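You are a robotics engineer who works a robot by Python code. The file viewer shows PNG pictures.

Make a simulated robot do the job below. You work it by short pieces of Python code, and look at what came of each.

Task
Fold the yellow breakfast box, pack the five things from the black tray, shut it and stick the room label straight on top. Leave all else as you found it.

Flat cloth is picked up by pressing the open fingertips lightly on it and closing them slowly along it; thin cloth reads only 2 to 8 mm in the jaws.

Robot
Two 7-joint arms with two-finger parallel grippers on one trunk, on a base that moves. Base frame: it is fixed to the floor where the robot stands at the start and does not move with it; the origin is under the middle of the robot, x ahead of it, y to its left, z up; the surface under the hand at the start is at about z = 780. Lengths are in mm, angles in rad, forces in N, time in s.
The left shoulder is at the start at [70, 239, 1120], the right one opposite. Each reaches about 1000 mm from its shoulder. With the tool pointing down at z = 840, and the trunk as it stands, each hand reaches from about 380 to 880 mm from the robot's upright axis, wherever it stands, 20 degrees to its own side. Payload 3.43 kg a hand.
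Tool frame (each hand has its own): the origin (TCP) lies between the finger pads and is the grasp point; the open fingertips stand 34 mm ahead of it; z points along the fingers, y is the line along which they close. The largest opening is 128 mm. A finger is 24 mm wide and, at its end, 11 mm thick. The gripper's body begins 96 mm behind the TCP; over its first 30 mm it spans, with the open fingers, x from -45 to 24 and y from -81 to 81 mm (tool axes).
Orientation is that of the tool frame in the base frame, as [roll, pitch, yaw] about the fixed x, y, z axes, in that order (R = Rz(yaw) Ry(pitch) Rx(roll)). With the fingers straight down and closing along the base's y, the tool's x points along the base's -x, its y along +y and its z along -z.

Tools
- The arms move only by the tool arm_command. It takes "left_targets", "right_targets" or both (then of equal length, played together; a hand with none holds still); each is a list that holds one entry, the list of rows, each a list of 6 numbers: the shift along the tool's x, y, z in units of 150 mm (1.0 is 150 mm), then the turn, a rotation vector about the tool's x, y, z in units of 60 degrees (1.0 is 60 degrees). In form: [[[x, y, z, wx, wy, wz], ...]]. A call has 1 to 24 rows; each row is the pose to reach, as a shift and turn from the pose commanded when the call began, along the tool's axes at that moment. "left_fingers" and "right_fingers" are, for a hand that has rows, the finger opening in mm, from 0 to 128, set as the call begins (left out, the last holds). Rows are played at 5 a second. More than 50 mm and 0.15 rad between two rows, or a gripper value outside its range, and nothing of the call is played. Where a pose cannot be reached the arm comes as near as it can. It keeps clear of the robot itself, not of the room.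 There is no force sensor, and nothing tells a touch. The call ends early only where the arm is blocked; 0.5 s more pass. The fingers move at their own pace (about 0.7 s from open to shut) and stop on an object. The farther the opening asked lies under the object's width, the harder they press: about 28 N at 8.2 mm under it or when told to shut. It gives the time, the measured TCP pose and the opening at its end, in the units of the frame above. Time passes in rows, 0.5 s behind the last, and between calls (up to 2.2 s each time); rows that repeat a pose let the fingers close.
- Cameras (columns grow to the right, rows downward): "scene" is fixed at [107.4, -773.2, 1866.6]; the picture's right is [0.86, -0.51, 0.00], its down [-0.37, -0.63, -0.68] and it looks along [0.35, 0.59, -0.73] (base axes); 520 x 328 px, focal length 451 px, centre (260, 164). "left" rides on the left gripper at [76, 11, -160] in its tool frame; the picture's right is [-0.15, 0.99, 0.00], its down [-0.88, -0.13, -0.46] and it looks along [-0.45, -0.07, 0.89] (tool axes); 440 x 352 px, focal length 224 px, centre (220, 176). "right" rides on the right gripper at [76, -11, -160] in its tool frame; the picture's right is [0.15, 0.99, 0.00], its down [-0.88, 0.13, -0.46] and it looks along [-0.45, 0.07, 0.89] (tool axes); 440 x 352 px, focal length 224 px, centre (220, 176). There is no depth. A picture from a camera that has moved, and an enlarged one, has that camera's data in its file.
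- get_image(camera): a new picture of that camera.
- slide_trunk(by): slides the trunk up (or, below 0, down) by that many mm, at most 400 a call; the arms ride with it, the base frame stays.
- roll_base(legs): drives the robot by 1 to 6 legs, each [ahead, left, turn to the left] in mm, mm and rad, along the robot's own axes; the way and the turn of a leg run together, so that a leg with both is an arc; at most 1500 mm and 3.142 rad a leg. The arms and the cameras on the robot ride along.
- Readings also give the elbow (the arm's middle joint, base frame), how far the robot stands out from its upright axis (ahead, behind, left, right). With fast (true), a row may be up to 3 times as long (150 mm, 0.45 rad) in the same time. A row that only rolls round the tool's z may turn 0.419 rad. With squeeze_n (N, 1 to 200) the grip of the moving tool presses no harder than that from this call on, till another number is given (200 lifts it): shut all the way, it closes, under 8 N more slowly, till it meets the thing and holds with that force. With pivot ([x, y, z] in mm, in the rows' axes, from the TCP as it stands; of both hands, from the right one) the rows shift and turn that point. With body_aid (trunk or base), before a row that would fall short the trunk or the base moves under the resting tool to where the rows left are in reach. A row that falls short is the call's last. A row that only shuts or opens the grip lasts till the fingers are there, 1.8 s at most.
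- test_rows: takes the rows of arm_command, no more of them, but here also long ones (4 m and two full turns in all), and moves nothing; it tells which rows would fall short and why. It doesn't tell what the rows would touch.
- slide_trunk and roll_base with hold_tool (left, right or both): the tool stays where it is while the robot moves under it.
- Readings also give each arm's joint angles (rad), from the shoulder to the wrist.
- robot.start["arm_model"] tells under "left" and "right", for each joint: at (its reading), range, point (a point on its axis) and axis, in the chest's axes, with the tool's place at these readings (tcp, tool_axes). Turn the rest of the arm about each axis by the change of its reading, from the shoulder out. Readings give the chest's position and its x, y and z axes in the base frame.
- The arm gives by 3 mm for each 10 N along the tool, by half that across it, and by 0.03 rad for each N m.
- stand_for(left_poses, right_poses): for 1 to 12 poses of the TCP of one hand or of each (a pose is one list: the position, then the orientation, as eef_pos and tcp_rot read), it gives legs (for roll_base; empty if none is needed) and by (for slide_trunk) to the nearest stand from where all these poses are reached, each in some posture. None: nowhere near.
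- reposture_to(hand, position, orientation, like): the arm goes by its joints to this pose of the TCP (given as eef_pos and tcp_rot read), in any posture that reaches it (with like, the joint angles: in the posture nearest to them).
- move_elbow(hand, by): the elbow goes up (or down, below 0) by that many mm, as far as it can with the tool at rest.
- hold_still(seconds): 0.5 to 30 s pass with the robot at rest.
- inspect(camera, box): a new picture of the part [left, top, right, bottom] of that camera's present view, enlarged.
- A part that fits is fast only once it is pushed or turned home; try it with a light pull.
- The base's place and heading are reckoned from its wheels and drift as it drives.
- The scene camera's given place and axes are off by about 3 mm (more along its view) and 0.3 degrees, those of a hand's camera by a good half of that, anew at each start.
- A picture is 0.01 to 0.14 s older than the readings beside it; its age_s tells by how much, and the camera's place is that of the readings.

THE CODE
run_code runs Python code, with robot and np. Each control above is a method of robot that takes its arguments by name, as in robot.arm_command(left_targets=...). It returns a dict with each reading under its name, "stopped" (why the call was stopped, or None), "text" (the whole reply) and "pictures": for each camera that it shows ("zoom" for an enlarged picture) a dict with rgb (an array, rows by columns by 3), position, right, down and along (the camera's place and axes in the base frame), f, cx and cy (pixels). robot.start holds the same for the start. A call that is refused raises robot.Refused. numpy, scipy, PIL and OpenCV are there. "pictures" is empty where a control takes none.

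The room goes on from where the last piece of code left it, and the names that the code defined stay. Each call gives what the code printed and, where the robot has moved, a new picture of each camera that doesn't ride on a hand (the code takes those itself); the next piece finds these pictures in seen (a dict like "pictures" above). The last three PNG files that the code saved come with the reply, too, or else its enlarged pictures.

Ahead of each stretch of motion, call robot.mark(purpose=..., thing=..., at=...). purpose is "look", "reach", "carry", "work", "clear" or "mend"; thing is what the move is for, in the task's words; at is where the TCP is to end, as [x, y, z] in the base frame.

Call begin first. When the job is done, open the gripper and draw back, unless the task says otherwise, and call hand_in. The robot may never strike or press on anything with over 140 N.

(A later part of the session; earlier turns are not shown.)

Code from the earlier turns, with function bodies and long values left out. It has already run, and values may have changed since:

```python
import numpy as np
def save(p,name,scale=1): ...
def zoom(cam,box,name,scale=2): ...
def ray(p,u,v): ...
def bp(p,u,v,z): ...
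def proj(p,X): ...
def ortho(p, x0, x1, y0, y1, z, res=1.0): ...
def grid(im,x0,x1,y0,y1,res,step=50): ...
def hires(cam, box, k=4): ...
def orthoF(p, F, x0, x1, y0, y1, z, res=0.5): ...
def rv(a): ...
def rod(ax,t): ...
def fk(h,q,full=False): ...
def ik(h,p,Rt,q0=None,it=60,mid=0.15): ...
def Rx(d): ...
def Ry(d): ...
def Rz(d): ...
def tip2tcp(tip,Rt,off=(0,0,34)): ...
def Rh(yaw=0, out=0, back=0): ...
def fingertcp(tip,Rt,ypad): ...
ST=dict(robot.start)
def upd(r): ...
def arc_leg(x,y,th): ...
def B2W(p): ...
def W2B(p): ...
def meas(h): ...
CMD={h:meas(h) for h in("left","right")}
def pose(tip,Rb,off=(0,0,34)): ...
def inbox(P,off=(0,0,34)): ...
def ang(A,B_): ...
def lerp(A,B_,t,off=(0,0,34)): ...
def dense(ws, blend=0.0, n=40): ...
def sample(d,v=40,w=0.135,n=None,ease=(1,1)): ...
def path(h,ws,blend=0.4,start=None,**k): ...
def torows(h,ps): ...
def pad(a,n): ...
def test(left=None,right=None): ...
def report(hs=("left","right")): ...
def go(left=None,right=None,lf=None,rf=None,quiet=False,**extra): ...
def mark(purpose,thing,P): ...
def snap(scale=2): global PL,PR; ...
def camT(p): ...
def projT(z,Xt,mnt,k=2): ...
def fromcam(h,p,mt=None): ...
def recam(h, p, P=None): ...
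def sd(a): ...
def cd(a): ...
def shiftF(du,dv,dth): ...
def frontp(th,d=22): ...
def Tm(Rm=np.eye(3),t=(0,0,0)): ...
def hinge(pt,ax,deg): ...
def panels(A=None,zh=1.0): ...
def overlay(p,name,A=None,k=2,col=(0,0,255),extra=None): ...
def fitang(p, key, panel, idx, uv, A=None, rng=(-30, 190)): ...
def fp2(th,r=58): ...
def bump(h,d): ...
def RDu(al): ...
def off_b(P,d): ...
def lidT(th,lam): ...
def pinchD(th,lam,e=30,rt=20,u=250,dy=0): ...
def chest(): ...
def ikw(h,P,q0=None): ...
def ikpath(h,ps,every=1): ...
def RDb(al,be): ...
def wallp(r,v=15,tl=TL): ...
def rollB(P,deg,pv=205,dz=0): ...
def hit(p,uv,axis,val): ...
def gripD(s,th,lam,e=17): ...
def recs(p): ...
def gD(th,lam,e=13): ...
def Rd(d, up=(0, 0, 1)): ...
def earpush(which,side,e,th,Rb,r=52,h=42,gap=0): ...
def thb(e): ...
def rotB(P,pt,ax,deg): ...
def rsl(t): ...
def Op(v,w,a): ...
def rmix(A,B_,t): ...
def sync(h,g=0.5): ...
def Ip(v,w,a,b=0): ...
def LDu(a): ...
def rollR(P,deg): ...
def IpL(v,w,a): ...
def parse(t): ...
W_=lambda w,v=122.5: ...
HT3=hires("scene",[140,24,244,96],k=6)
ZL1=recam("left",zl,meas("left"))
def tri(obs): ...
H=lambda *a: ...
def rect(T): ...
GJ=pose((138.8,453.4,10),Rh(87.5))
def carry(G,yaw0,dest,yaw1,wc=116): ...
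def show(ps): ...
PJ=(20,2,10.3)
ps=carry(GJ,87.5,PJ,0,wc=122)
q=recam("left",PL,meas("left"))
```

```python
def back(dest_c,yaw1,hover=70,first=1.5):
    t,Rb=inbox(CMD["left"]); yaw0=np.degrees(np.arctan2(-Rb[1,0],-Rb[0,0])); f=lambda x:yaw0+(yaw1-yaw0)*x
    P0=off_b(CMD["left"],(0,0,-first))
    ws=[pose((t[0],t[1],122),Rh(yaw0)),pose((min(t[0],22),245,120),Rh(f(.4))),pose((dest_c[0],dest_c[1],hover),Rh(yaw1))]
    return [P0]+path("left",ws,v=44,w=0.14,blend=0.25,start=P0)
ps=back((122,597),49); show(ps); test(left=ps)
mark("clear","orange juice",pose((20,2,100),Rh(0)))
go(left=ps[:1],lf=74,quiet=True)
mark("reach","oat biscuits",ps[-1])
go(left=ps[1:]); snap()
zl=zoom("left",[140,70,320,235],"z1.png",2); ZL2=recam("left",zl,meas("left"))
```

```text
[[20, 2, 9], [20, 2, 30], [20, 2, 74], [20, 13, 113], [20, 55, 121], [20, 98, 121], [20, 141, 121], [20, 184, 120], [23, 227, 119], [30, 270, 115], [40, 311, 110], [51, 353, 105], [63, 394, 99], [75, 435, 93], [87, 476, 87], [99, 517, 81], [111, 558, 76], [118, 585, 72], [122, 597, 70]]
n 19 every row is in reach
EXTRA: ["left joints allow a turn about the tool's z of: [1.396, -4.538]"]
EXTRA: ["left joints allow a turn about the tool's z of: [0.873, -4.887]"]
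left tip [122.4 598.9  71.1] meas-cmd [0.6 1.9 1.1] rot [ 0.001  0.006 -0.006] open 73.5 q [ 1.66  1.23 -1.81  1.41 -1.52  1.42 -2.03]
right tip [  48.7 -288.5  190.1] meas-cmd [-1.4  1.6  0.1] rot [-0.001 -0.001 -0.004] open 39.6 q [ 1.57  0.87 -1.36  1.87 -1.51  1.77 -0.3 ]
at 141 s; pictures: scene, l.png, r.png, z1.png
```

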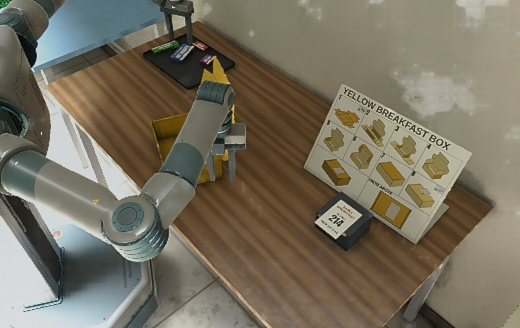

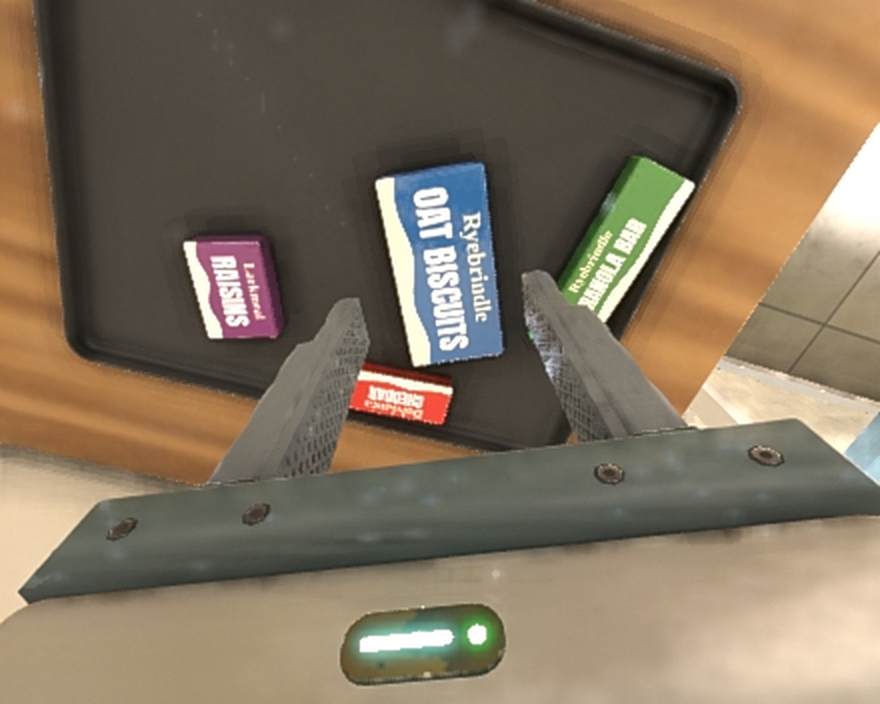

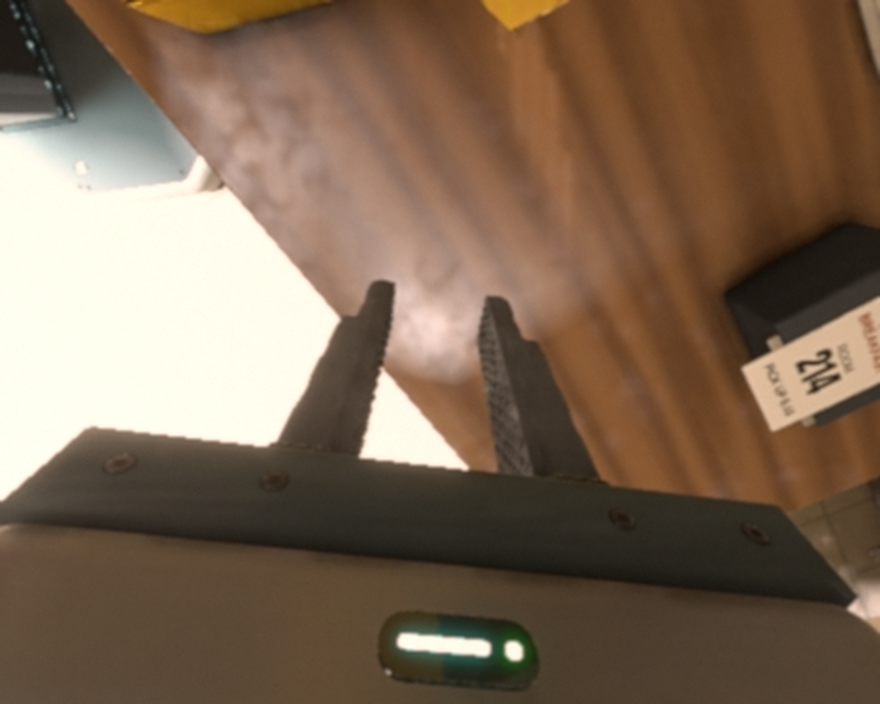

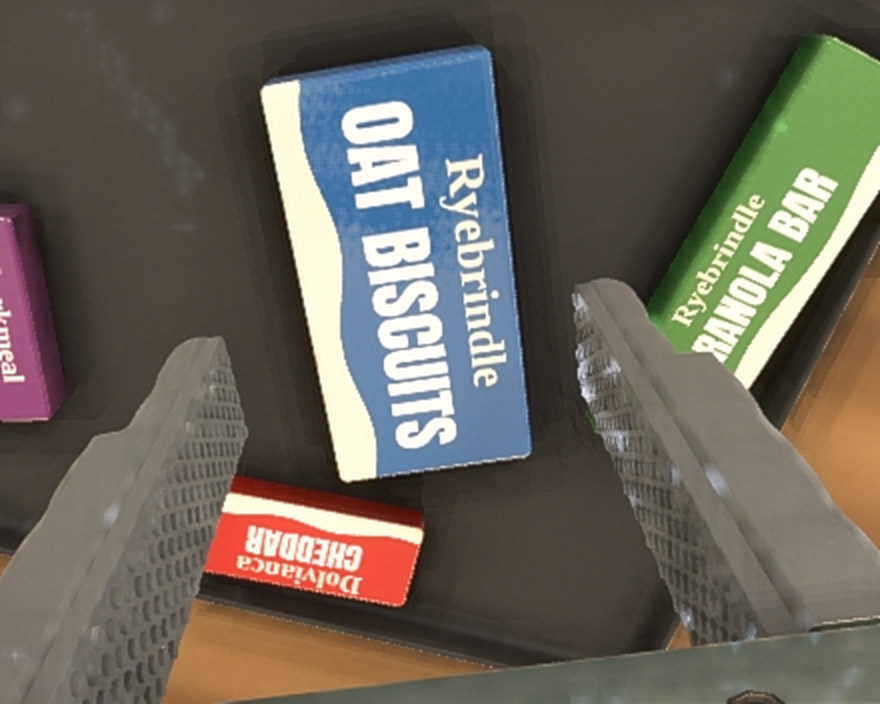

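```python
print(tri([(ZL1,H(548,462)),(ZL2,H(259,87))]))
for h in (18,21,24): print(h,rect([hit(ZL2,H(*uv),2,h) for uv in((259,87),(491,53),(532,456),(343,482))]))
za=recam("left",zoom("left",[80,105,160,180],"z1.png",2),meas("left"))
zb=recam("left",zoom("left",[260,65,370,180],"z2.png",2),meas("left"))
```

```text
(array([105.50628008, 539.50932494,  19.21478465]), [0.7, 0.7])
18 {'c': array([121.5, 600.2]), 'L': np.float64(110.0), 'W': np.float64(56.0), 'a': np.float64(49.1)}
21 {'c': array([120.8, 599.5]), 'L': np.float64(108.7), 'W': np.float64(55.3), 'a': np.float64(49.1)}
24 {'c': array([120.1, 598.9]), 'L': np.float64(107.3), 'W': np.float64(54.7), 'a': np.float64(49.1)}
at 141 s; pictures: z1.png, z2.png
```

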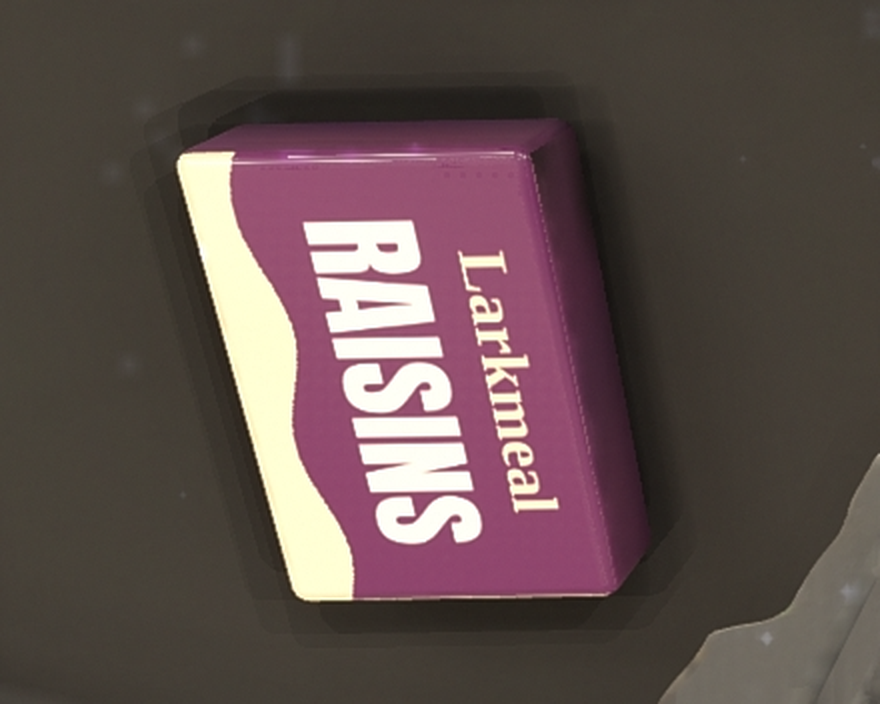

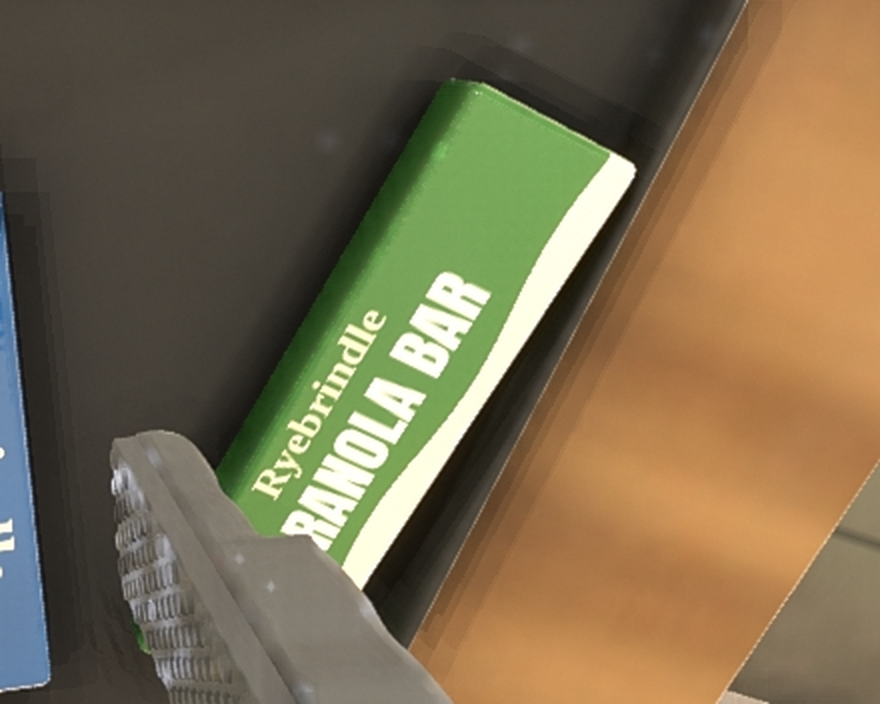

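```python
print("raisins",rect([hit(za,H(*uv),2,18) for uv in((175,155),(533,150),(612,599),(297,603))]))
print(tri([(ZL1,H(326,420)),(za,H(533,150))]),tri([(ZL1,H(226,538)),(za,H(612,599))]))
print("rais foot",hit(za,H(570,118),2,3).round(1),hit(za,H(533,150),2,18).round(1))
g=[hit(zb,H(*uv),2,15.5) for uv in((482,83),(638,166),(362,588))]; print(np.round(g,1))
print("granola near foot",hit(zb,H(448,80),2,3).round(1),hit(zb,H(215,470),2,3).round(1))
for h in(10,14,18): print("rim outer",h,hit(zb,H(748,0),2,h).round(1),hit(zb,H(412,648),2,h).round(1))
print("cheddar",[hit(ZL2,H(*uv),2,14).round(1) for uv in((424,524),(405,608),(232,492),(205,571))])
print("ched rim",[hit(ZL2,H(*uv),2,14).round(1) for uv in((200,600),(520,665))])
q=recs(HT3)
print("rim corner",tri([(q,H(30,357)),(recam("left",PL,meas("left")),H(742,88))]))
```

```text
raisins {'c': array([208.2, 513.1]), 'L': np.float64(57.9), 'W': np.float64(41.3), 'a': np.float64(40.4)}
(array([171.8092335, 510.2754619,  19.0475864]), [0.2, 0.2]) (array([215.12366871, 546.87231145,  19.34019465]), [0.9, 0.9])
rais foot [172.6 509.4   3. ] [172.4 510.2  18. ]
[[9.100e+00 6.378e+02 1.550e+01]
 [1.000e-01 6.688e+02 1.550e+01]
 [8.220e+01 6.932e+02 1.550e+01]]
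granola near foot [  9.8 637.4   3. ] [ 85.2 658.4   3. ]
rim outer 10 [-28.8 663.6  10. ] [ 84.8 714.7  10. ]
rim outer 14 [-27.3 661.7  14. ] [ 84.5 712.   14. ]
rim outer 18 [-25.8 659.9  18. ] [ 84.2 709.4  18. ]
cheddar [array([175.8, 652.8,  14. ]), array([203.5, 668.7,  14. ]), array([204.4, 601.3,  14. ]), array([233. , 611.4,  14. ])]
ched rim [array([243.1, 616.6,  14. ]), array([196.6, 712.9,  14. ])]
rim corner (array([-37.27649375, 647.0659075 ,  18.97124484]), [1.9, 1.9])
at 141 s; pictures: none, as the robot has not moved
```

```python
GO=pose((121.2,599.6,7.5),Rh(49.1))
mark("reach","oat biscuits",GO)
go(left=path("left",[GO],v=30),lf=74,quiet=True)
go(left=[GO],lf=0); snap()
ps=carry(GO,49.1,(2,-65.7,7),0,wc=120); show(ps); test(left=ps)
```

```text
EXTRA: ["left joints allow a turn about the tool's z of: [0.873, -5.061]"]
EXTRA: ["left joints allow a turn about the tool's z of: [0.873, -5.061]"]
left tip [120.3 599.1   8.2] meas-cmd [-0.8 -0.4  0.7] rot [-0.003  0.003 -0.   ] open 55.1 q [ 1.55  1.21 -1.84  1.38 -1.52  1.28 -2.04]
right tip [  48.6 -288.6  190.1] meas-cmd [-1.5  1.4  0.1] rot [-0.001 -0.001 -0.004] open 39.6 q [ 1.57  0.87 -1.36  1.87 -1.52  1.76 -0.3 ]
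[[120, 597, 29], [115, 585, 67], [102, 546, 80], [89, 506, 87], [75, 466, 93], [62, 425, 99], [49, 385, 104], [35, 345, 110], [23, 304, 115], [13, 263, 119], [6, 220, 122], [2, 178, 123], [2, 135, 123], [2, 92, 123], [2, 49, 123], [2, 6, 122], [2, -36, 117], [2, -66, 91], [2, -66, 48], [2, -66, 20], [2, -66, 7]]
n 21 every row is in reach
at 143 s; pictures: scene, l.png, r.png
```

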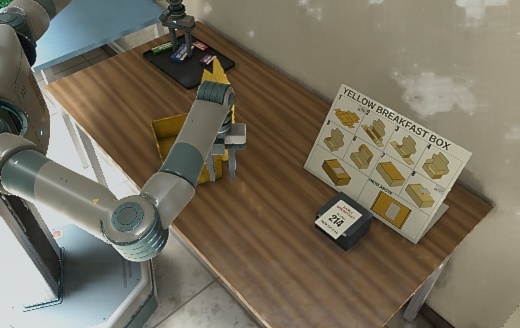

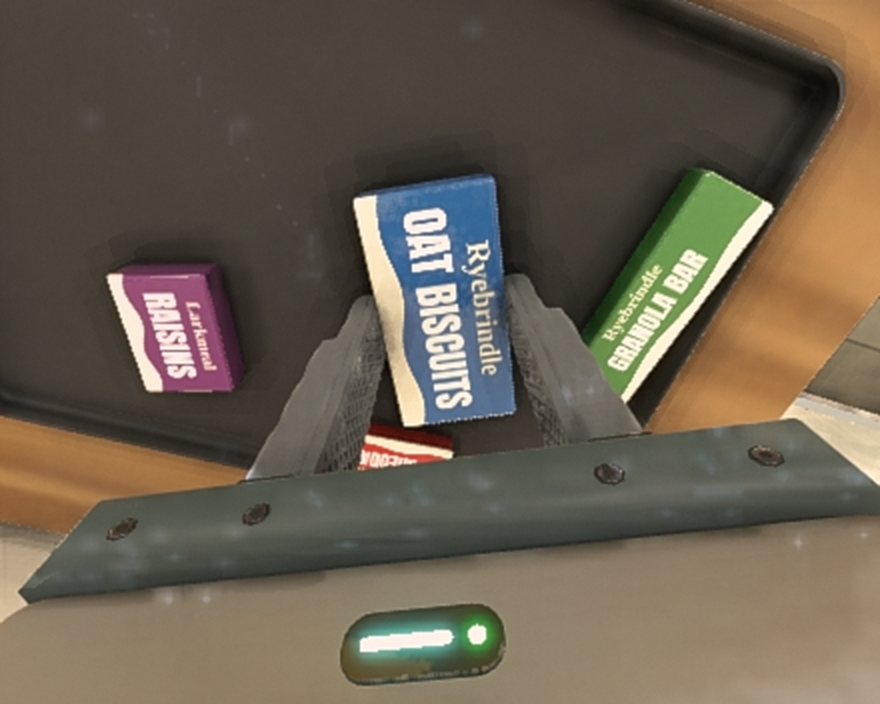

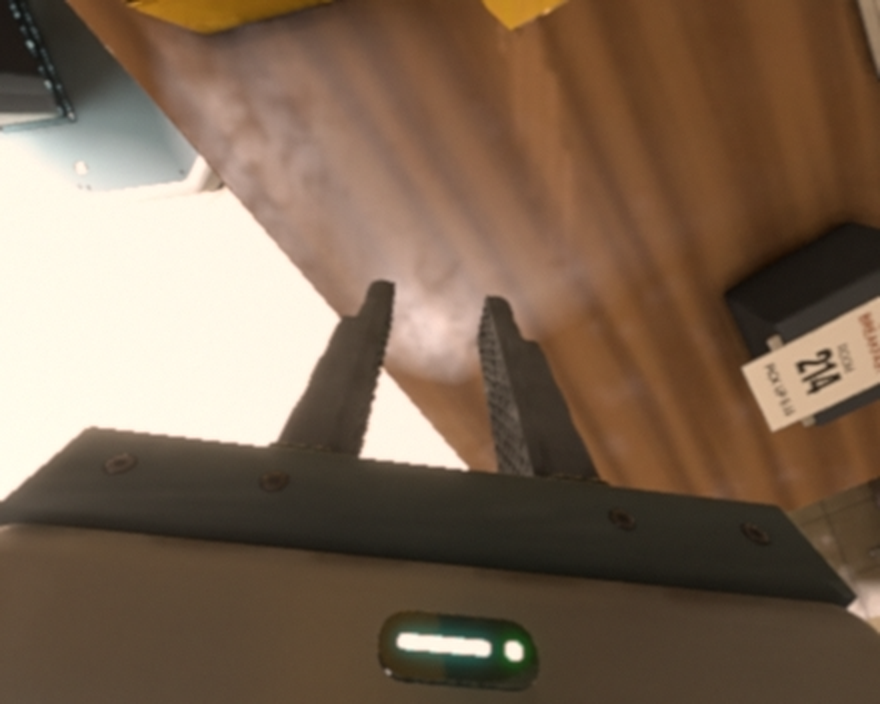

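```python
def slowend(ps,dest,yaw,ws=(62,38,20)):
    k=max(i for i,p in enumerate(ps) if inbox(p)[0][2]>80)
    return ps[:k+1]+[pose((dest[0],dest[1],max(w,dest[2]+5)),Rh(yaw)) for w in ws]+[pose(dest,Rh(yaw))]
ps=slowend(ps,(2,-65.7,7),0,(62,38,20,11)); show(ps[-8:])
mark("carry","oat biscuits",ps[-1])
go(left=ps); snap()
```

```text
[[2, 6, 122], [2, -36, 117], [2, -66, 91], [2, -66, 62], [2, -66, 38], [2, -66, 20], [2, -66, 12], [2, -66, 7]]
EXTRA: ["left joints allow a turn about the tool's z of: [1.571, -4.538]"]
left tip [  2.2 -68.3   8.2] meas-cmd [ 0.3 -2.5  1.2] rot [-0.003  0.003 -0.003] open 55.1 q [ 1.53  0.13 -1.81  1.75 -1.66  1.33 -1.43]
right tip [  49.  -291.2  189.4] meas-cmd [-1.  -1.2 -0.6] rot [ 0.001 -0.002 -0.004] open 39.6 q [ 1.57  0.87 -1.36  1.87 -1.51  1.76 -0.29]
at 149 s; pictures: scene, l.png, r.png
```

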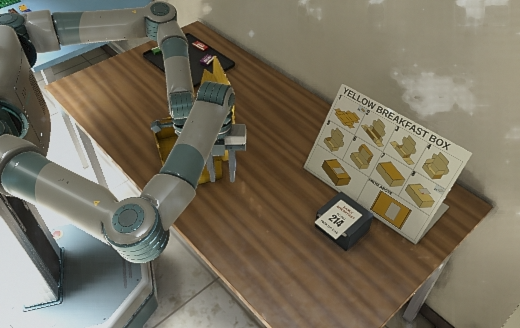

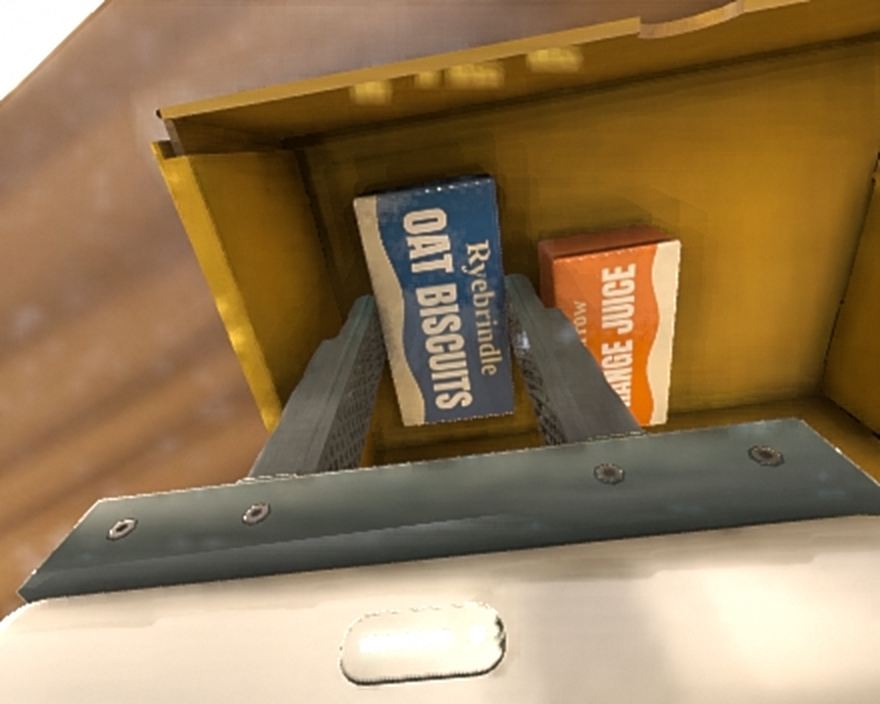

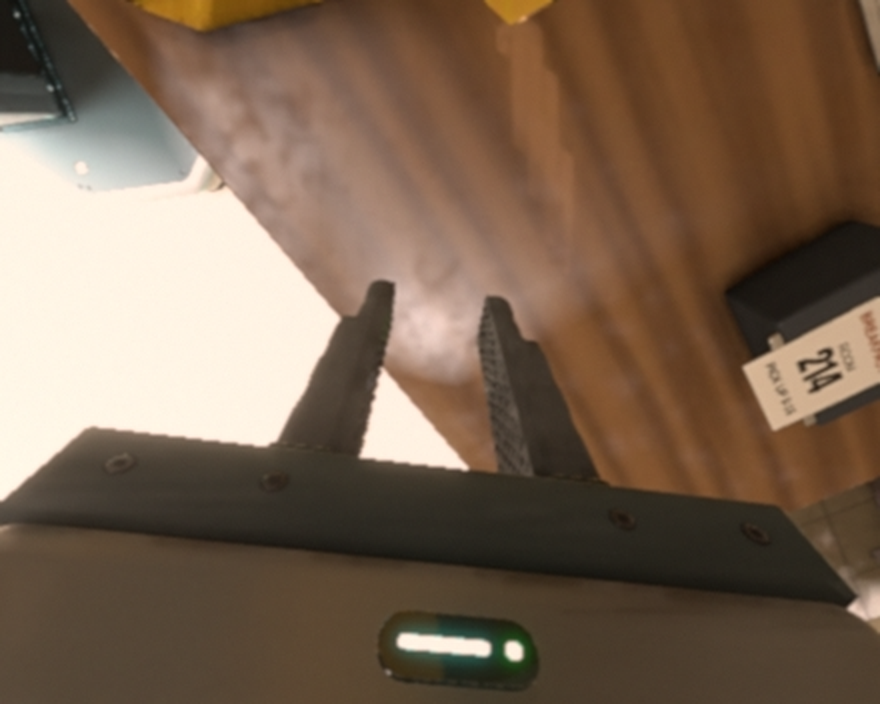

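```python
GRa=pose((207.8,513,7.5),Rh(40.5))
P0=off_b(CMD["left"],(0,0.8,-1))
ws=[pose((2,-65,124),Rh(0)),pose((18,245,120),Rh(16)),pose((207.8,513,72),Rh(40.5)),GRa]
ps=path("left",ws,v=45,w=0.14,blend=0.2,start=P0); show(ps); test(left=ps)
mark("clear","oat biscuits",pose((2,-65,100),Rh(0)))
go(left=[P0],lf=61,quiet=True)
mark("reach","raisins",GRa)
go(left=ps); snap()
```

```text
[[2, -65, 28], [2, -65, 71], [2, -59, 113], [4, -18, 123], [7, 26, 123], [9, 69, 122], [11, 112, 122], [13, 156, 121], [16, 199, 120], [26, 241, 118], [44, 280, 113], [68, 316, 107], [93, 351, 101], [118, 386, 95], [142, 421, 89], [167, 456, 82], [192, 491, 74], [208, 513, 49], [208, 513, 21], [208, 513, 8]]
n 20 every row is in reach
EXTRA: ["left joints allow a turn about the tool's z of: [1.571, -4.538]"]
EXTRA: ["left joints allow a turn about the tool's z of: [0.873, -5.061]"]
left tip [207.6 513.5   8.9] meas-cmd [-0.2  0.4  1.4] rot [ 0.003 -0.001  0.   ] open 61.1 q [ 1.52  0.95 -1.8   1.19 -1.5   1.31 -2.12]
right tip [  48.8 -289.6  189.7] meas-cmd [-1.3  0.5 -0.3] rot [-0.001 -0.001 -0.004] open 39.6 q [ 1.57  0.87 -1.36  1.87 -1.51  1.76 -0.3 ]
at 155 s; pictures: scene, l.png, r.png
```

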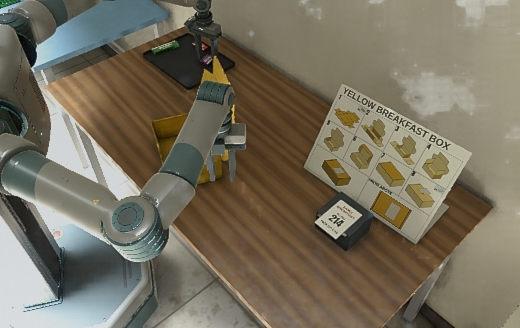

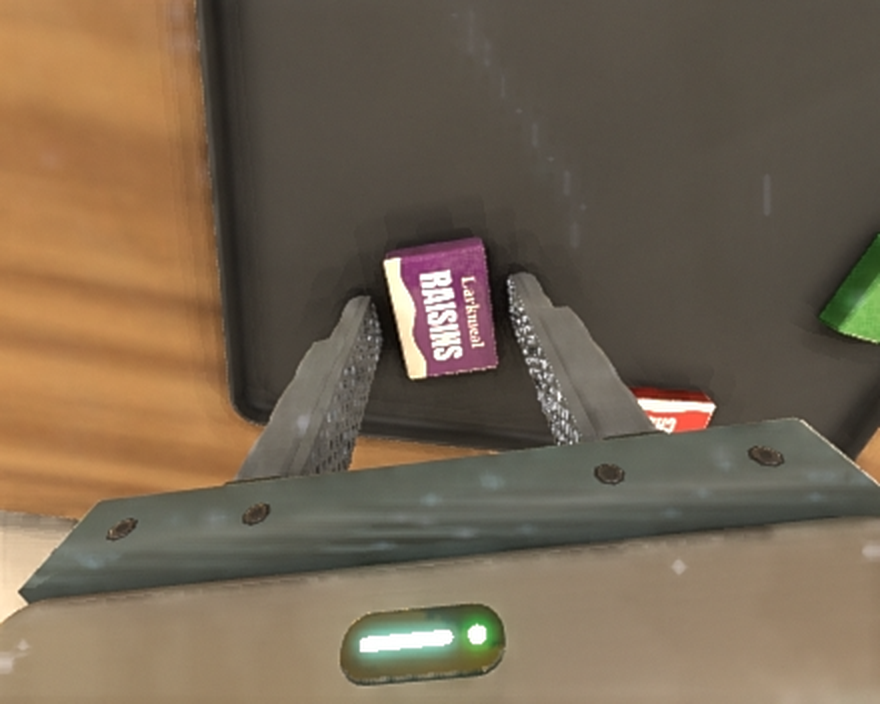

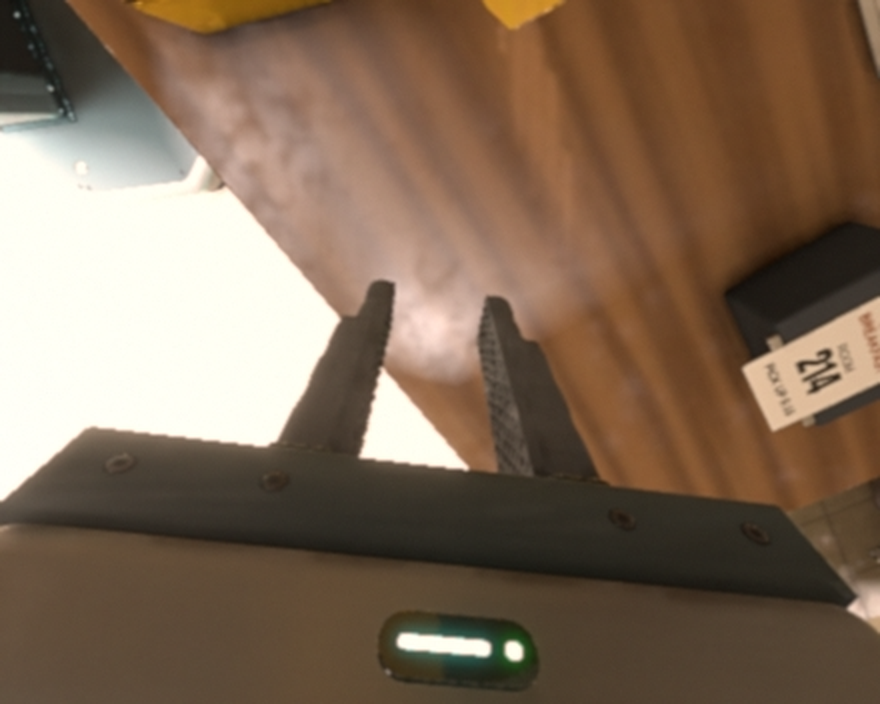

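```python
go(left=[GRa],lf=0)
if 36<ST["left_opening"]<45:
    d=(25,67,7); ps=slowend(carry(GRa,40.5,d,0,wc=120),d,0,(56,28,13)); show(ps)
    mark("carry","raisins",ps[-1]); go(left=ps)
snap()
```

```text
EXTRA: ["left joints allow a turn about the tool's z of: [0.873, -5.061]"]
left tip [207.6 513.5   9.2] meas-cmd [-0.   0.5  1.7] rot [0.001 0.004 0.001] open 41.4 q [ 1.52  0.95 -1.8   1.18 -1.49  1.31 -2.13]
right tip [  48.8 -289.6  189.7] meas-cmd [-1.3  0.4 -0.3] rot [ 0.001 -0.002 -0.004] open 39.6 q [ 1.57  0.87 -1.36  1.87 -1.51  1.76 -0.3 ]
[[207, 511, 29], [200, 500, 67], [177, 467, 81], [153, 433, 89], [129, 399, 95], [105, 364, 102], [81, 330, 108], [58, 295, 114], [38, 258, 120], [25, 218, 123], [23, 176, 123], [24, 134, 123], [25, 91, 120], [25, 67, 90], [25, 67, 56], [25, 67, 28], [25, 67, 13], [25, 67, 7]]
EXTRA: ["left joints allow a turn about the tool's z of: [1.396, -4.538]"]
left tip [25.4 66.3  9.2] meas-cmd [ 0.4 -0.8  2.2] rot [ 0.003 -0.    -0.002] open 41.3 q [ 1.56  0.44 -1.84  1.94 -1.69  1.32 -1.54]
right tip [  47.7 -290.8  187.4] meas-cmd [-2.3 -0.9 -2.6] rot [ 0.001 -0.002 -0.004] open 39.6 q [ 1.58  0.87 -1.36  1.87 -1.51  1.77 -0.3 ]
at 161 s; pictures: scene, l.png, r.png
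```

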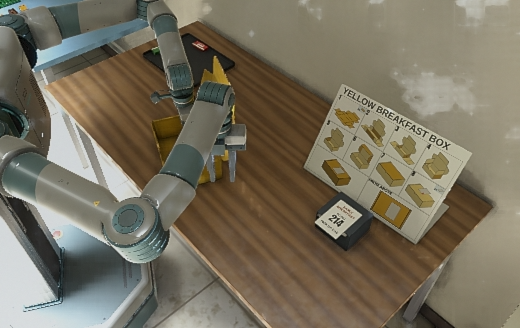

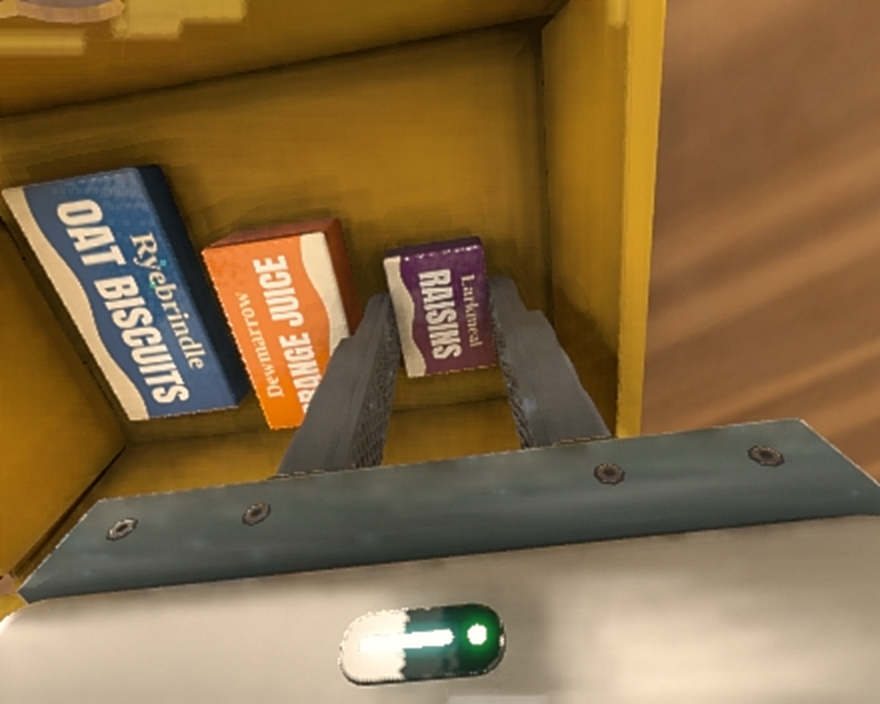

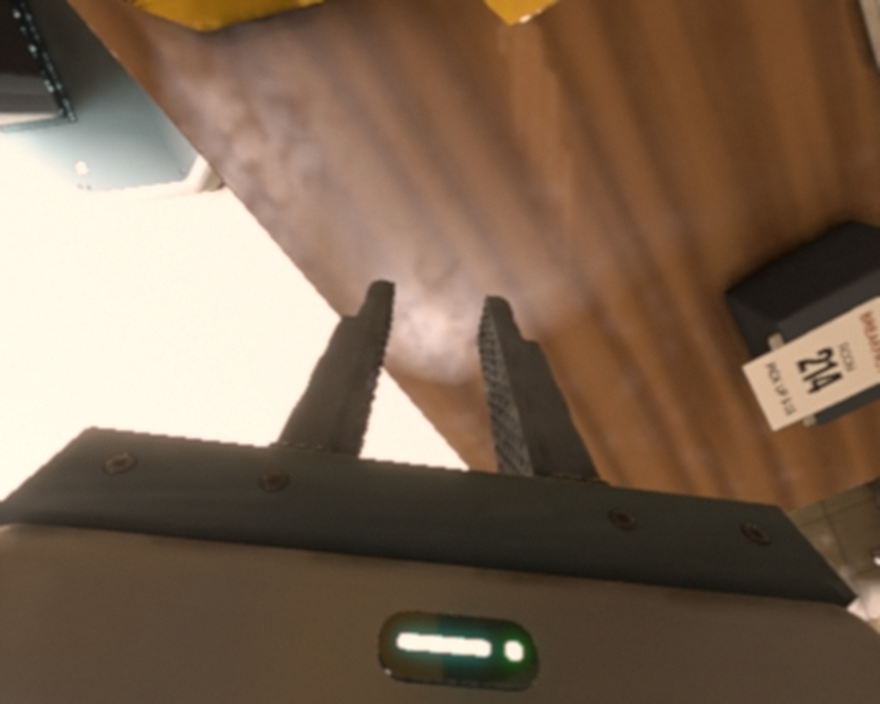

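```python
ps=back((206.7,630),29,hover=72,first=1); show(ps); test(left=ps)
mark("clear","raisins",pose((25,67,100),Rh(0)))
go(left=ps[:1],lf=49,quiet=True)
mark("reach","cheddar",ps[-1])
go(left=ps[1:]); snap()
zl=zoom("left",[160,80,290,180],"z1.png",2); ZL3=recam("left",zl,meas("left"))
zg=recam("left",zoom("left",[220,0,400,140],"z2.png",2),meas("left"))
```

```text
[[25, 67, 6], [25, 67, 28], [25, 67, 71], [25, 74, 112], [24, 115, 121], [23, 158, 121], [23, 201, 120], [29, 243, 118], [43, 284, 115], [60, 323, 110], [78, 362, 105], [97, 401, 101], [115, 439, 96], [134, 478, 91], [152, 516, 86], [171, 555, 81], [189, 593, 77], [201, 618, 73], [207, 630, 72]]
n 19 every row is in reach
EXTRA: ["left joints allow a turn about the tool's z of: [1.396, -4.538]"]
EXTRA: ["left joints allow a turn about the tool's z of: [0.349, -5.585]"]
left tip [206.9 629.7  73.4] meas-cmd [ 0.2 -0.4  1.4] rot [ 0.004 -0.    -0.002] open 49.1 q [ 1.6   1.   -1.76  0.93 -1.46  1.44 -2.64]
right tip [  49.5 -290.3  189. ] meas-cmd [-0.5 -0.3 -1. ] rot [-0.001 -0.001 -0.004] open 39.6 q [ 1.57  0.87 -1.36  1.87 -1.51  1.77 -0.3 ]
at 167 s; pictures: scene, r.png, z1.png, z2.png
```

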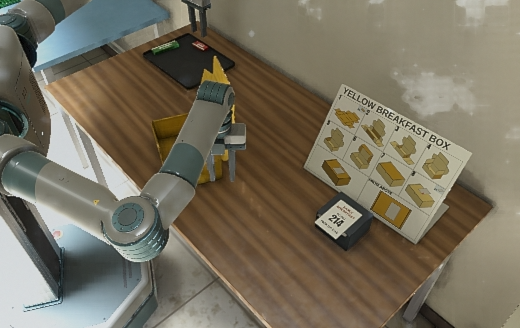

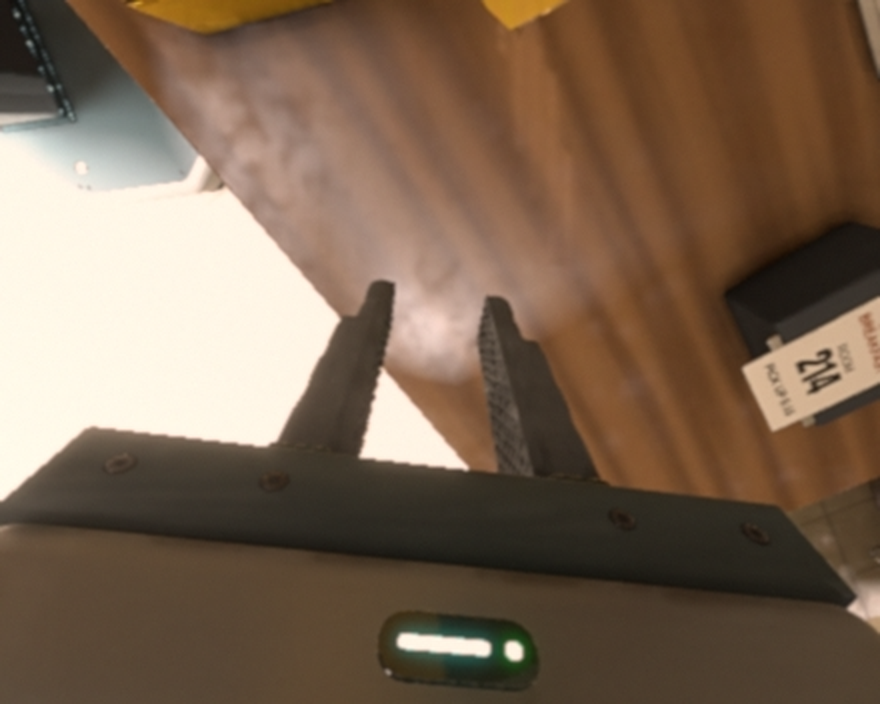

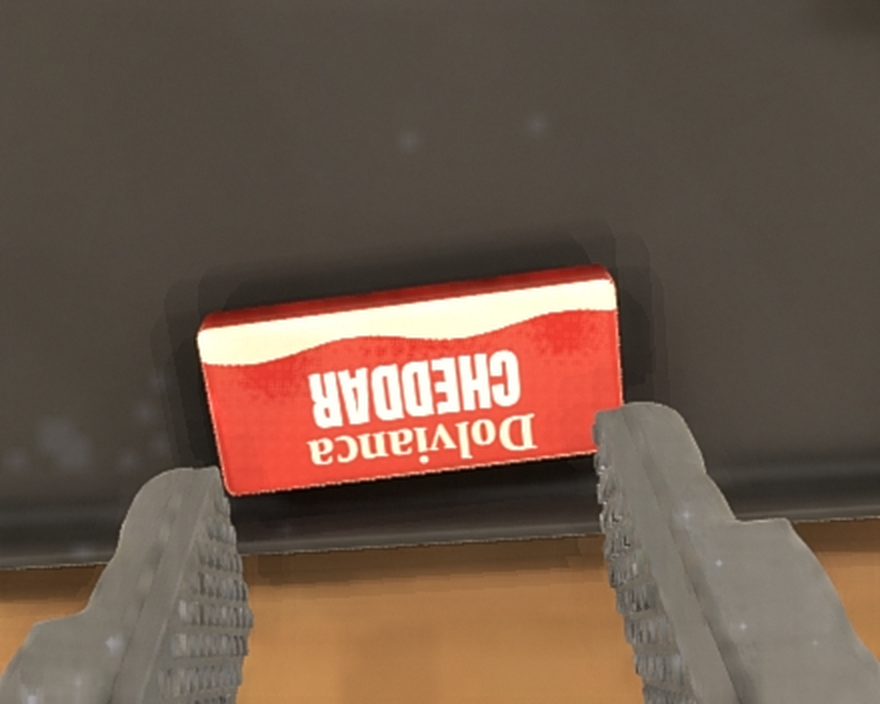

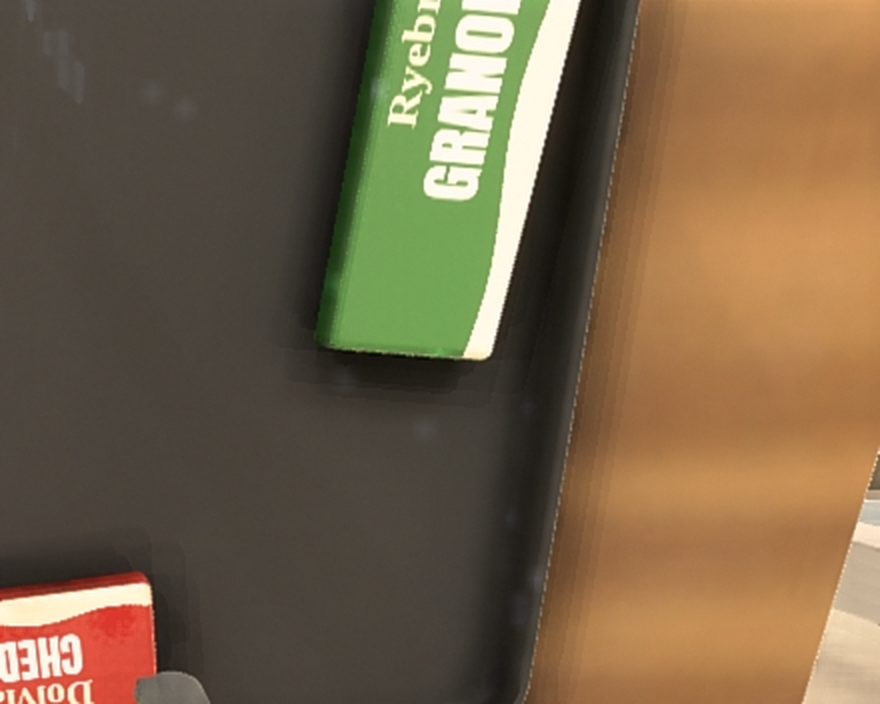

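```python
T=[hit(ZL3,H(*uv),2,14.5) for uv in((196,333),(616,278),(625,450),(228,497))]; C=rect(T); print(C,np.round(T,1))
n=np.array([np.cos(np.radians(C["a"]-90)),np.sin(np.radians(C["a"]-90))])
for uv in((250,555),(595,535)): print("rim outer",((hit(ZL3,H(*uv),2,17)[:2]-C["c"])@n).round(1))
for uv in((250,527),(595,505)): print("rim inner?",((hit(ZL3,H(*uv),2,10)[:2]-C["c"])@n).round(1))
g2=[hit(zg,H(*uv),2,15.5) for uv in((330,350),(491,360))]; print(np.round(g2,1))
print(rect([g[0],g[1],g2[1],g2[0]]))
print([hit(zg,H(*uv),2,17).round(1) for uv in((641,0),(560,500))])
```

```text
{'c': array([206.9, 629.8]), 'L': np.float64(70.4), 'W': np.float64(29.8), 'a': np.float64(117.6)} [[210.1 591.7  14.5]
 [177.2 654.1  14.5]
 [203.9 667.7  14.5]
 [236.3 605.5  14.5]]
rim outer 25.2
rim outer 29.2
rim inner? 22.7
rim inner? 26.3
[[120.1 669.1  15.5]
 [110.1 701.6  15.5]]
{'c': array([ 59.9, 669.3]), 'L': np.float64(115.1), 'W': np.float64(33.1), 'a': np.float64(16.2)}
[array([ 48.9, 694.3,  17. ]), array([129.2, 730.3,  17. ])]
at 167 s; pictures: none, as the robot has not moved
```

```python
GC=pose((206.2,629.6,5.5),Rh(27.6))
mark("reach","cheddar",GC)
go(left=[pose((206.2,629.6,w),Rh(27.6)) for w in (62,46,26,11)]+[GC],lf=90,quiet=True)
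go(left=[GC],lf=0); snap()
```

```text
EXTRA: ["left joints allow a turn about the tool's z of: [0.175, -5.76]"]
EXTRA: ["left joints allow a turn about the tool's z of: [0.175, -5.76]"]
left tip [206.2 629.5   7. ] meas-cmd [0.  0.1 1.5] rot [-0.004  0.     0.001] open 69.4 q [ 1.51  0.98 -1.81  0.89 -1.41  1.32 -2.69]
right tip [  49.6 -290.2  188.9] meas-cmd [-0.4 -0.2 -1.1] rot [-0.001 -0.001 -0.004] open 39.6 q [ 1.58  0.87 -1.36  1.87 -1.51  1.77 -0.3 ]
at 170 s; pictures: scene, l.png, r.png
```

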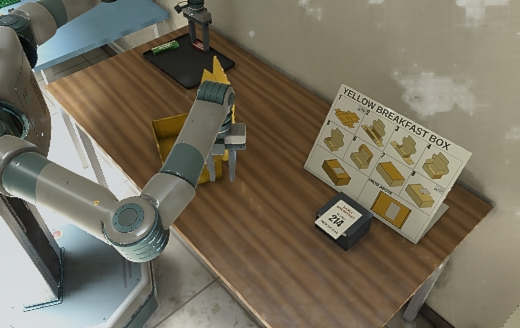

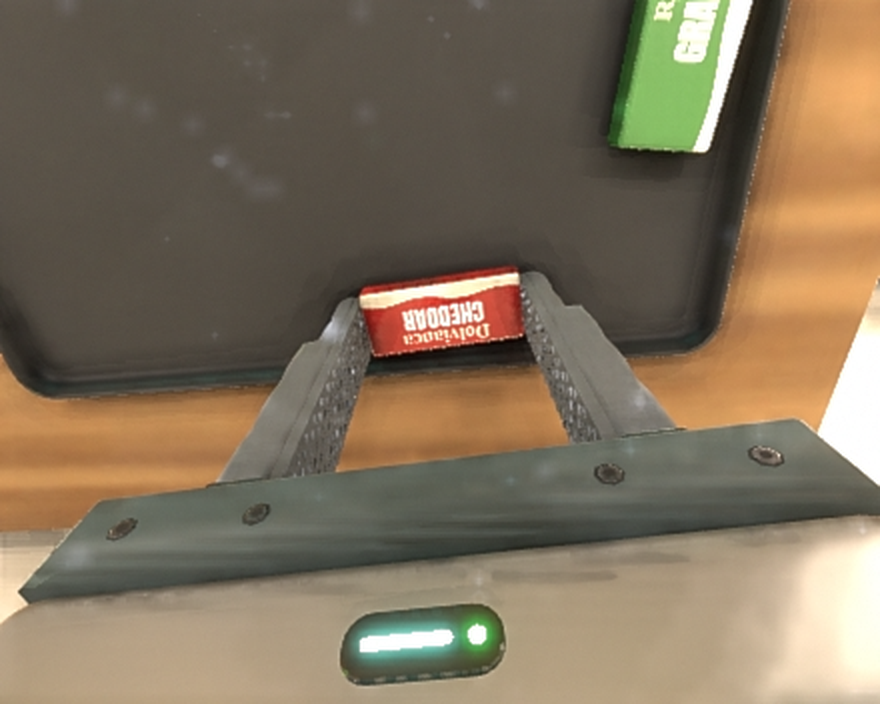

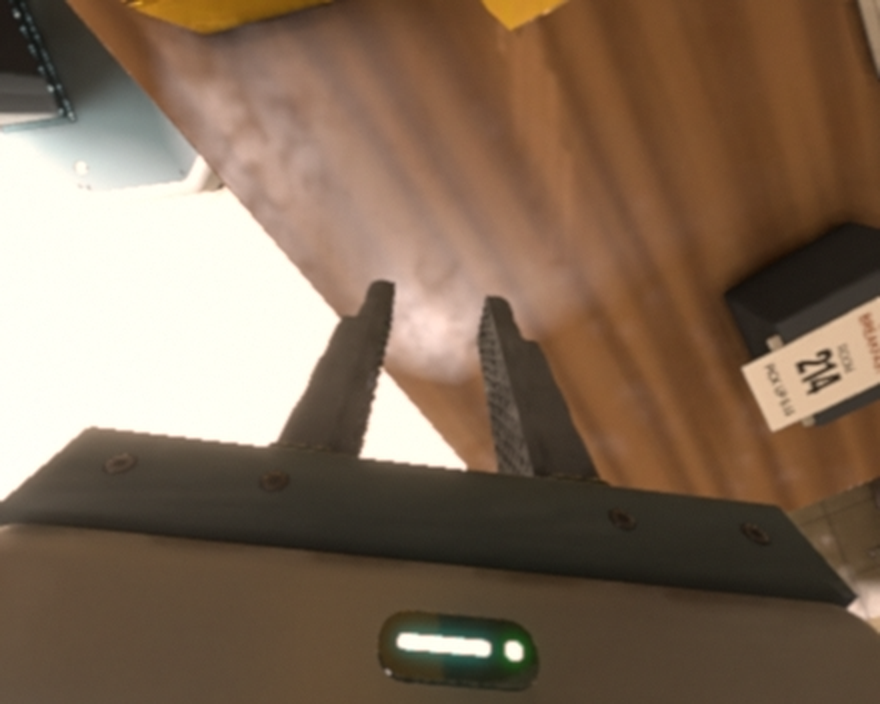

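```python
d=(-44,51,5.2); ps=slowend(carry(GC,27.6,d,0,wc=118),d,0,(56,28,11)); show(ps); test(left=ps)
mark("carry","cheddar",ps[-1]); go(left=ps); snap()
```

```text
[[205, 627, 27], [198, 616, 66], [175, 581, 78], [152, 545, 84], [128, 509, 89], [105, 472, 94], [81, 436, 98], [57, 400, 103], [34, 364, 107], [10, 327, 112], [-11, 290, 116], [-30, 251, 119], [-43, 209, 121], [-44, 166, 121], [-44, 123, 121], [-44, 79, 118], [-44, 51, 90], [-44, 51, 56], [-44, 51, 28], [-44, 51, 11], [-44, 51, 5]]
n 21 every row is in reach
EXTRA: ["left joints allow a turn about the tool's z of: [1.571, -4.538]"]
left tip [-44.4  52.3   5.6] meas-cmd [-0.4  1.2  0.4] rot [ 0.004 -0.    -0.002] open 69.4 q [ 1.53  0.39 -1.85  2.11 -1.75  1.34 -1.32]
right tip [  48.9 -291.   188.7] meas-cmd [-1.2 -1.  -1.3] rot [ 0.001 -0.002 -0.004] open 39.6 q [ 1.57  0.87 -1.36  1.87 -1.51  1.77 -0.3 ]
at 176 s; pictures: scene, l.png, r.png
```

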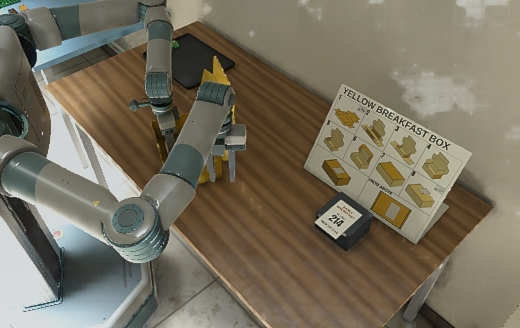

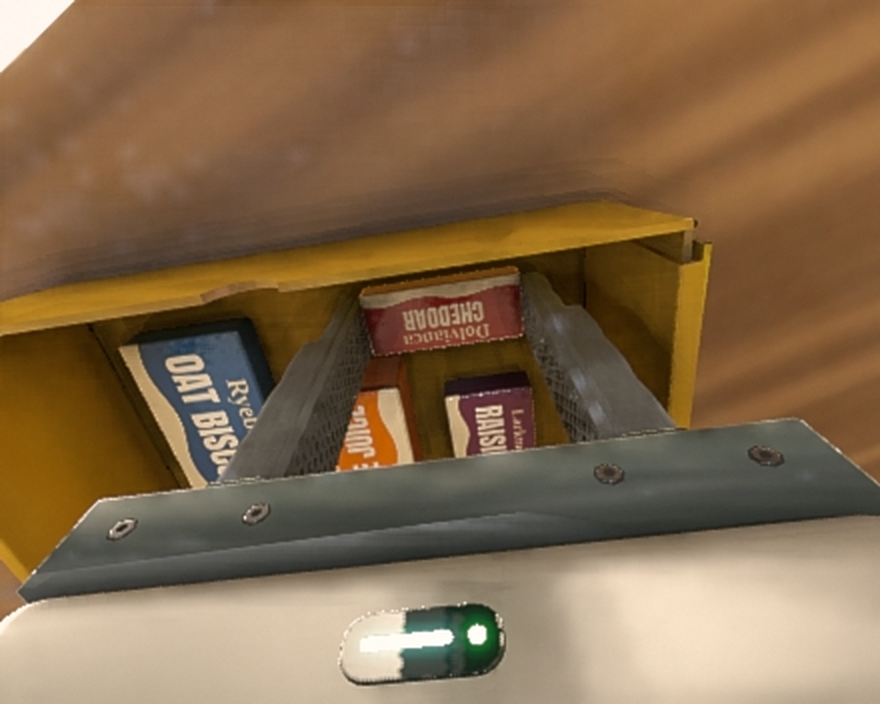

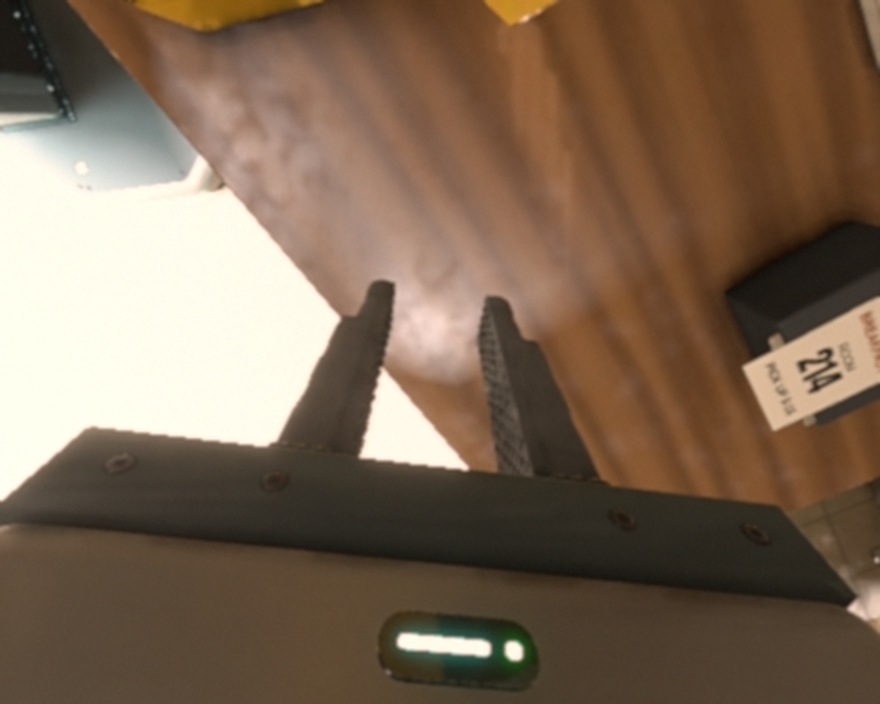

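```python
nG=np.array([-0.279,0.960]); cG=np.array([59.9,669.3])-7*nG
ps=back(cG,106.2,hover=66,first=0.3); show(ps); test(left=ps)
mark("clear","cheddar",pose((-44,51,100),Rh(0)))
go(left=ps[:1],lf=77,quiet=True)
mark("reach","granola bar",ps[-1])
go(left=ps[1:]); snap()
zl=zoom("left",[130,80,320,200],"z1.png",2); ZL4=recam("left",zl,meas("left"))
```

```text
[[-44, 51, 5], [-44, 51, 27], [-44, 51, 70], [-44, 59, 111], [-44, 95, 121], [-44, 131, 121], [-44, 167, 121], [-44, 204, 120], [-40, 245, 118], [-32, 288, 114], [-22, 330, 109], [-12, 372, 104], [-1, 414, 98], [9, 455, 93], [20, 497, 87], [31, 539, 82], [41, 581, 77], [52, 623, 71], [59, 650, 68], [62, 663, 66]]
n 20 every row is in reach
EXTRA: ["left joints allow a turn about the tool's z of: [1.571, -4.538]"]
EXTRA: ["left joints allow a turn about the tool's z of: [1.745, -4.014]"]
left tip [ 61.6 662.3  68.1] meas-cmd [-0.2 -0.4  2.1] rot [ 0.003  0.    -0.002] open 77.3 q [ 1.64  1.39 -1.78  1.47 -1.55  1.43 -1.13]
right tip [  49.5 -288.7  189.1] meas-cmd [-0.5  1.3 -0.9] rot [-0.001 -0.001 -0.004] open 39.6 q [ 1.57  0.87 -1.36  1.87 -1.51  1.77 -0.3 ]
at 182 s; pictures: scene, l.png, r.png, z1.png
```

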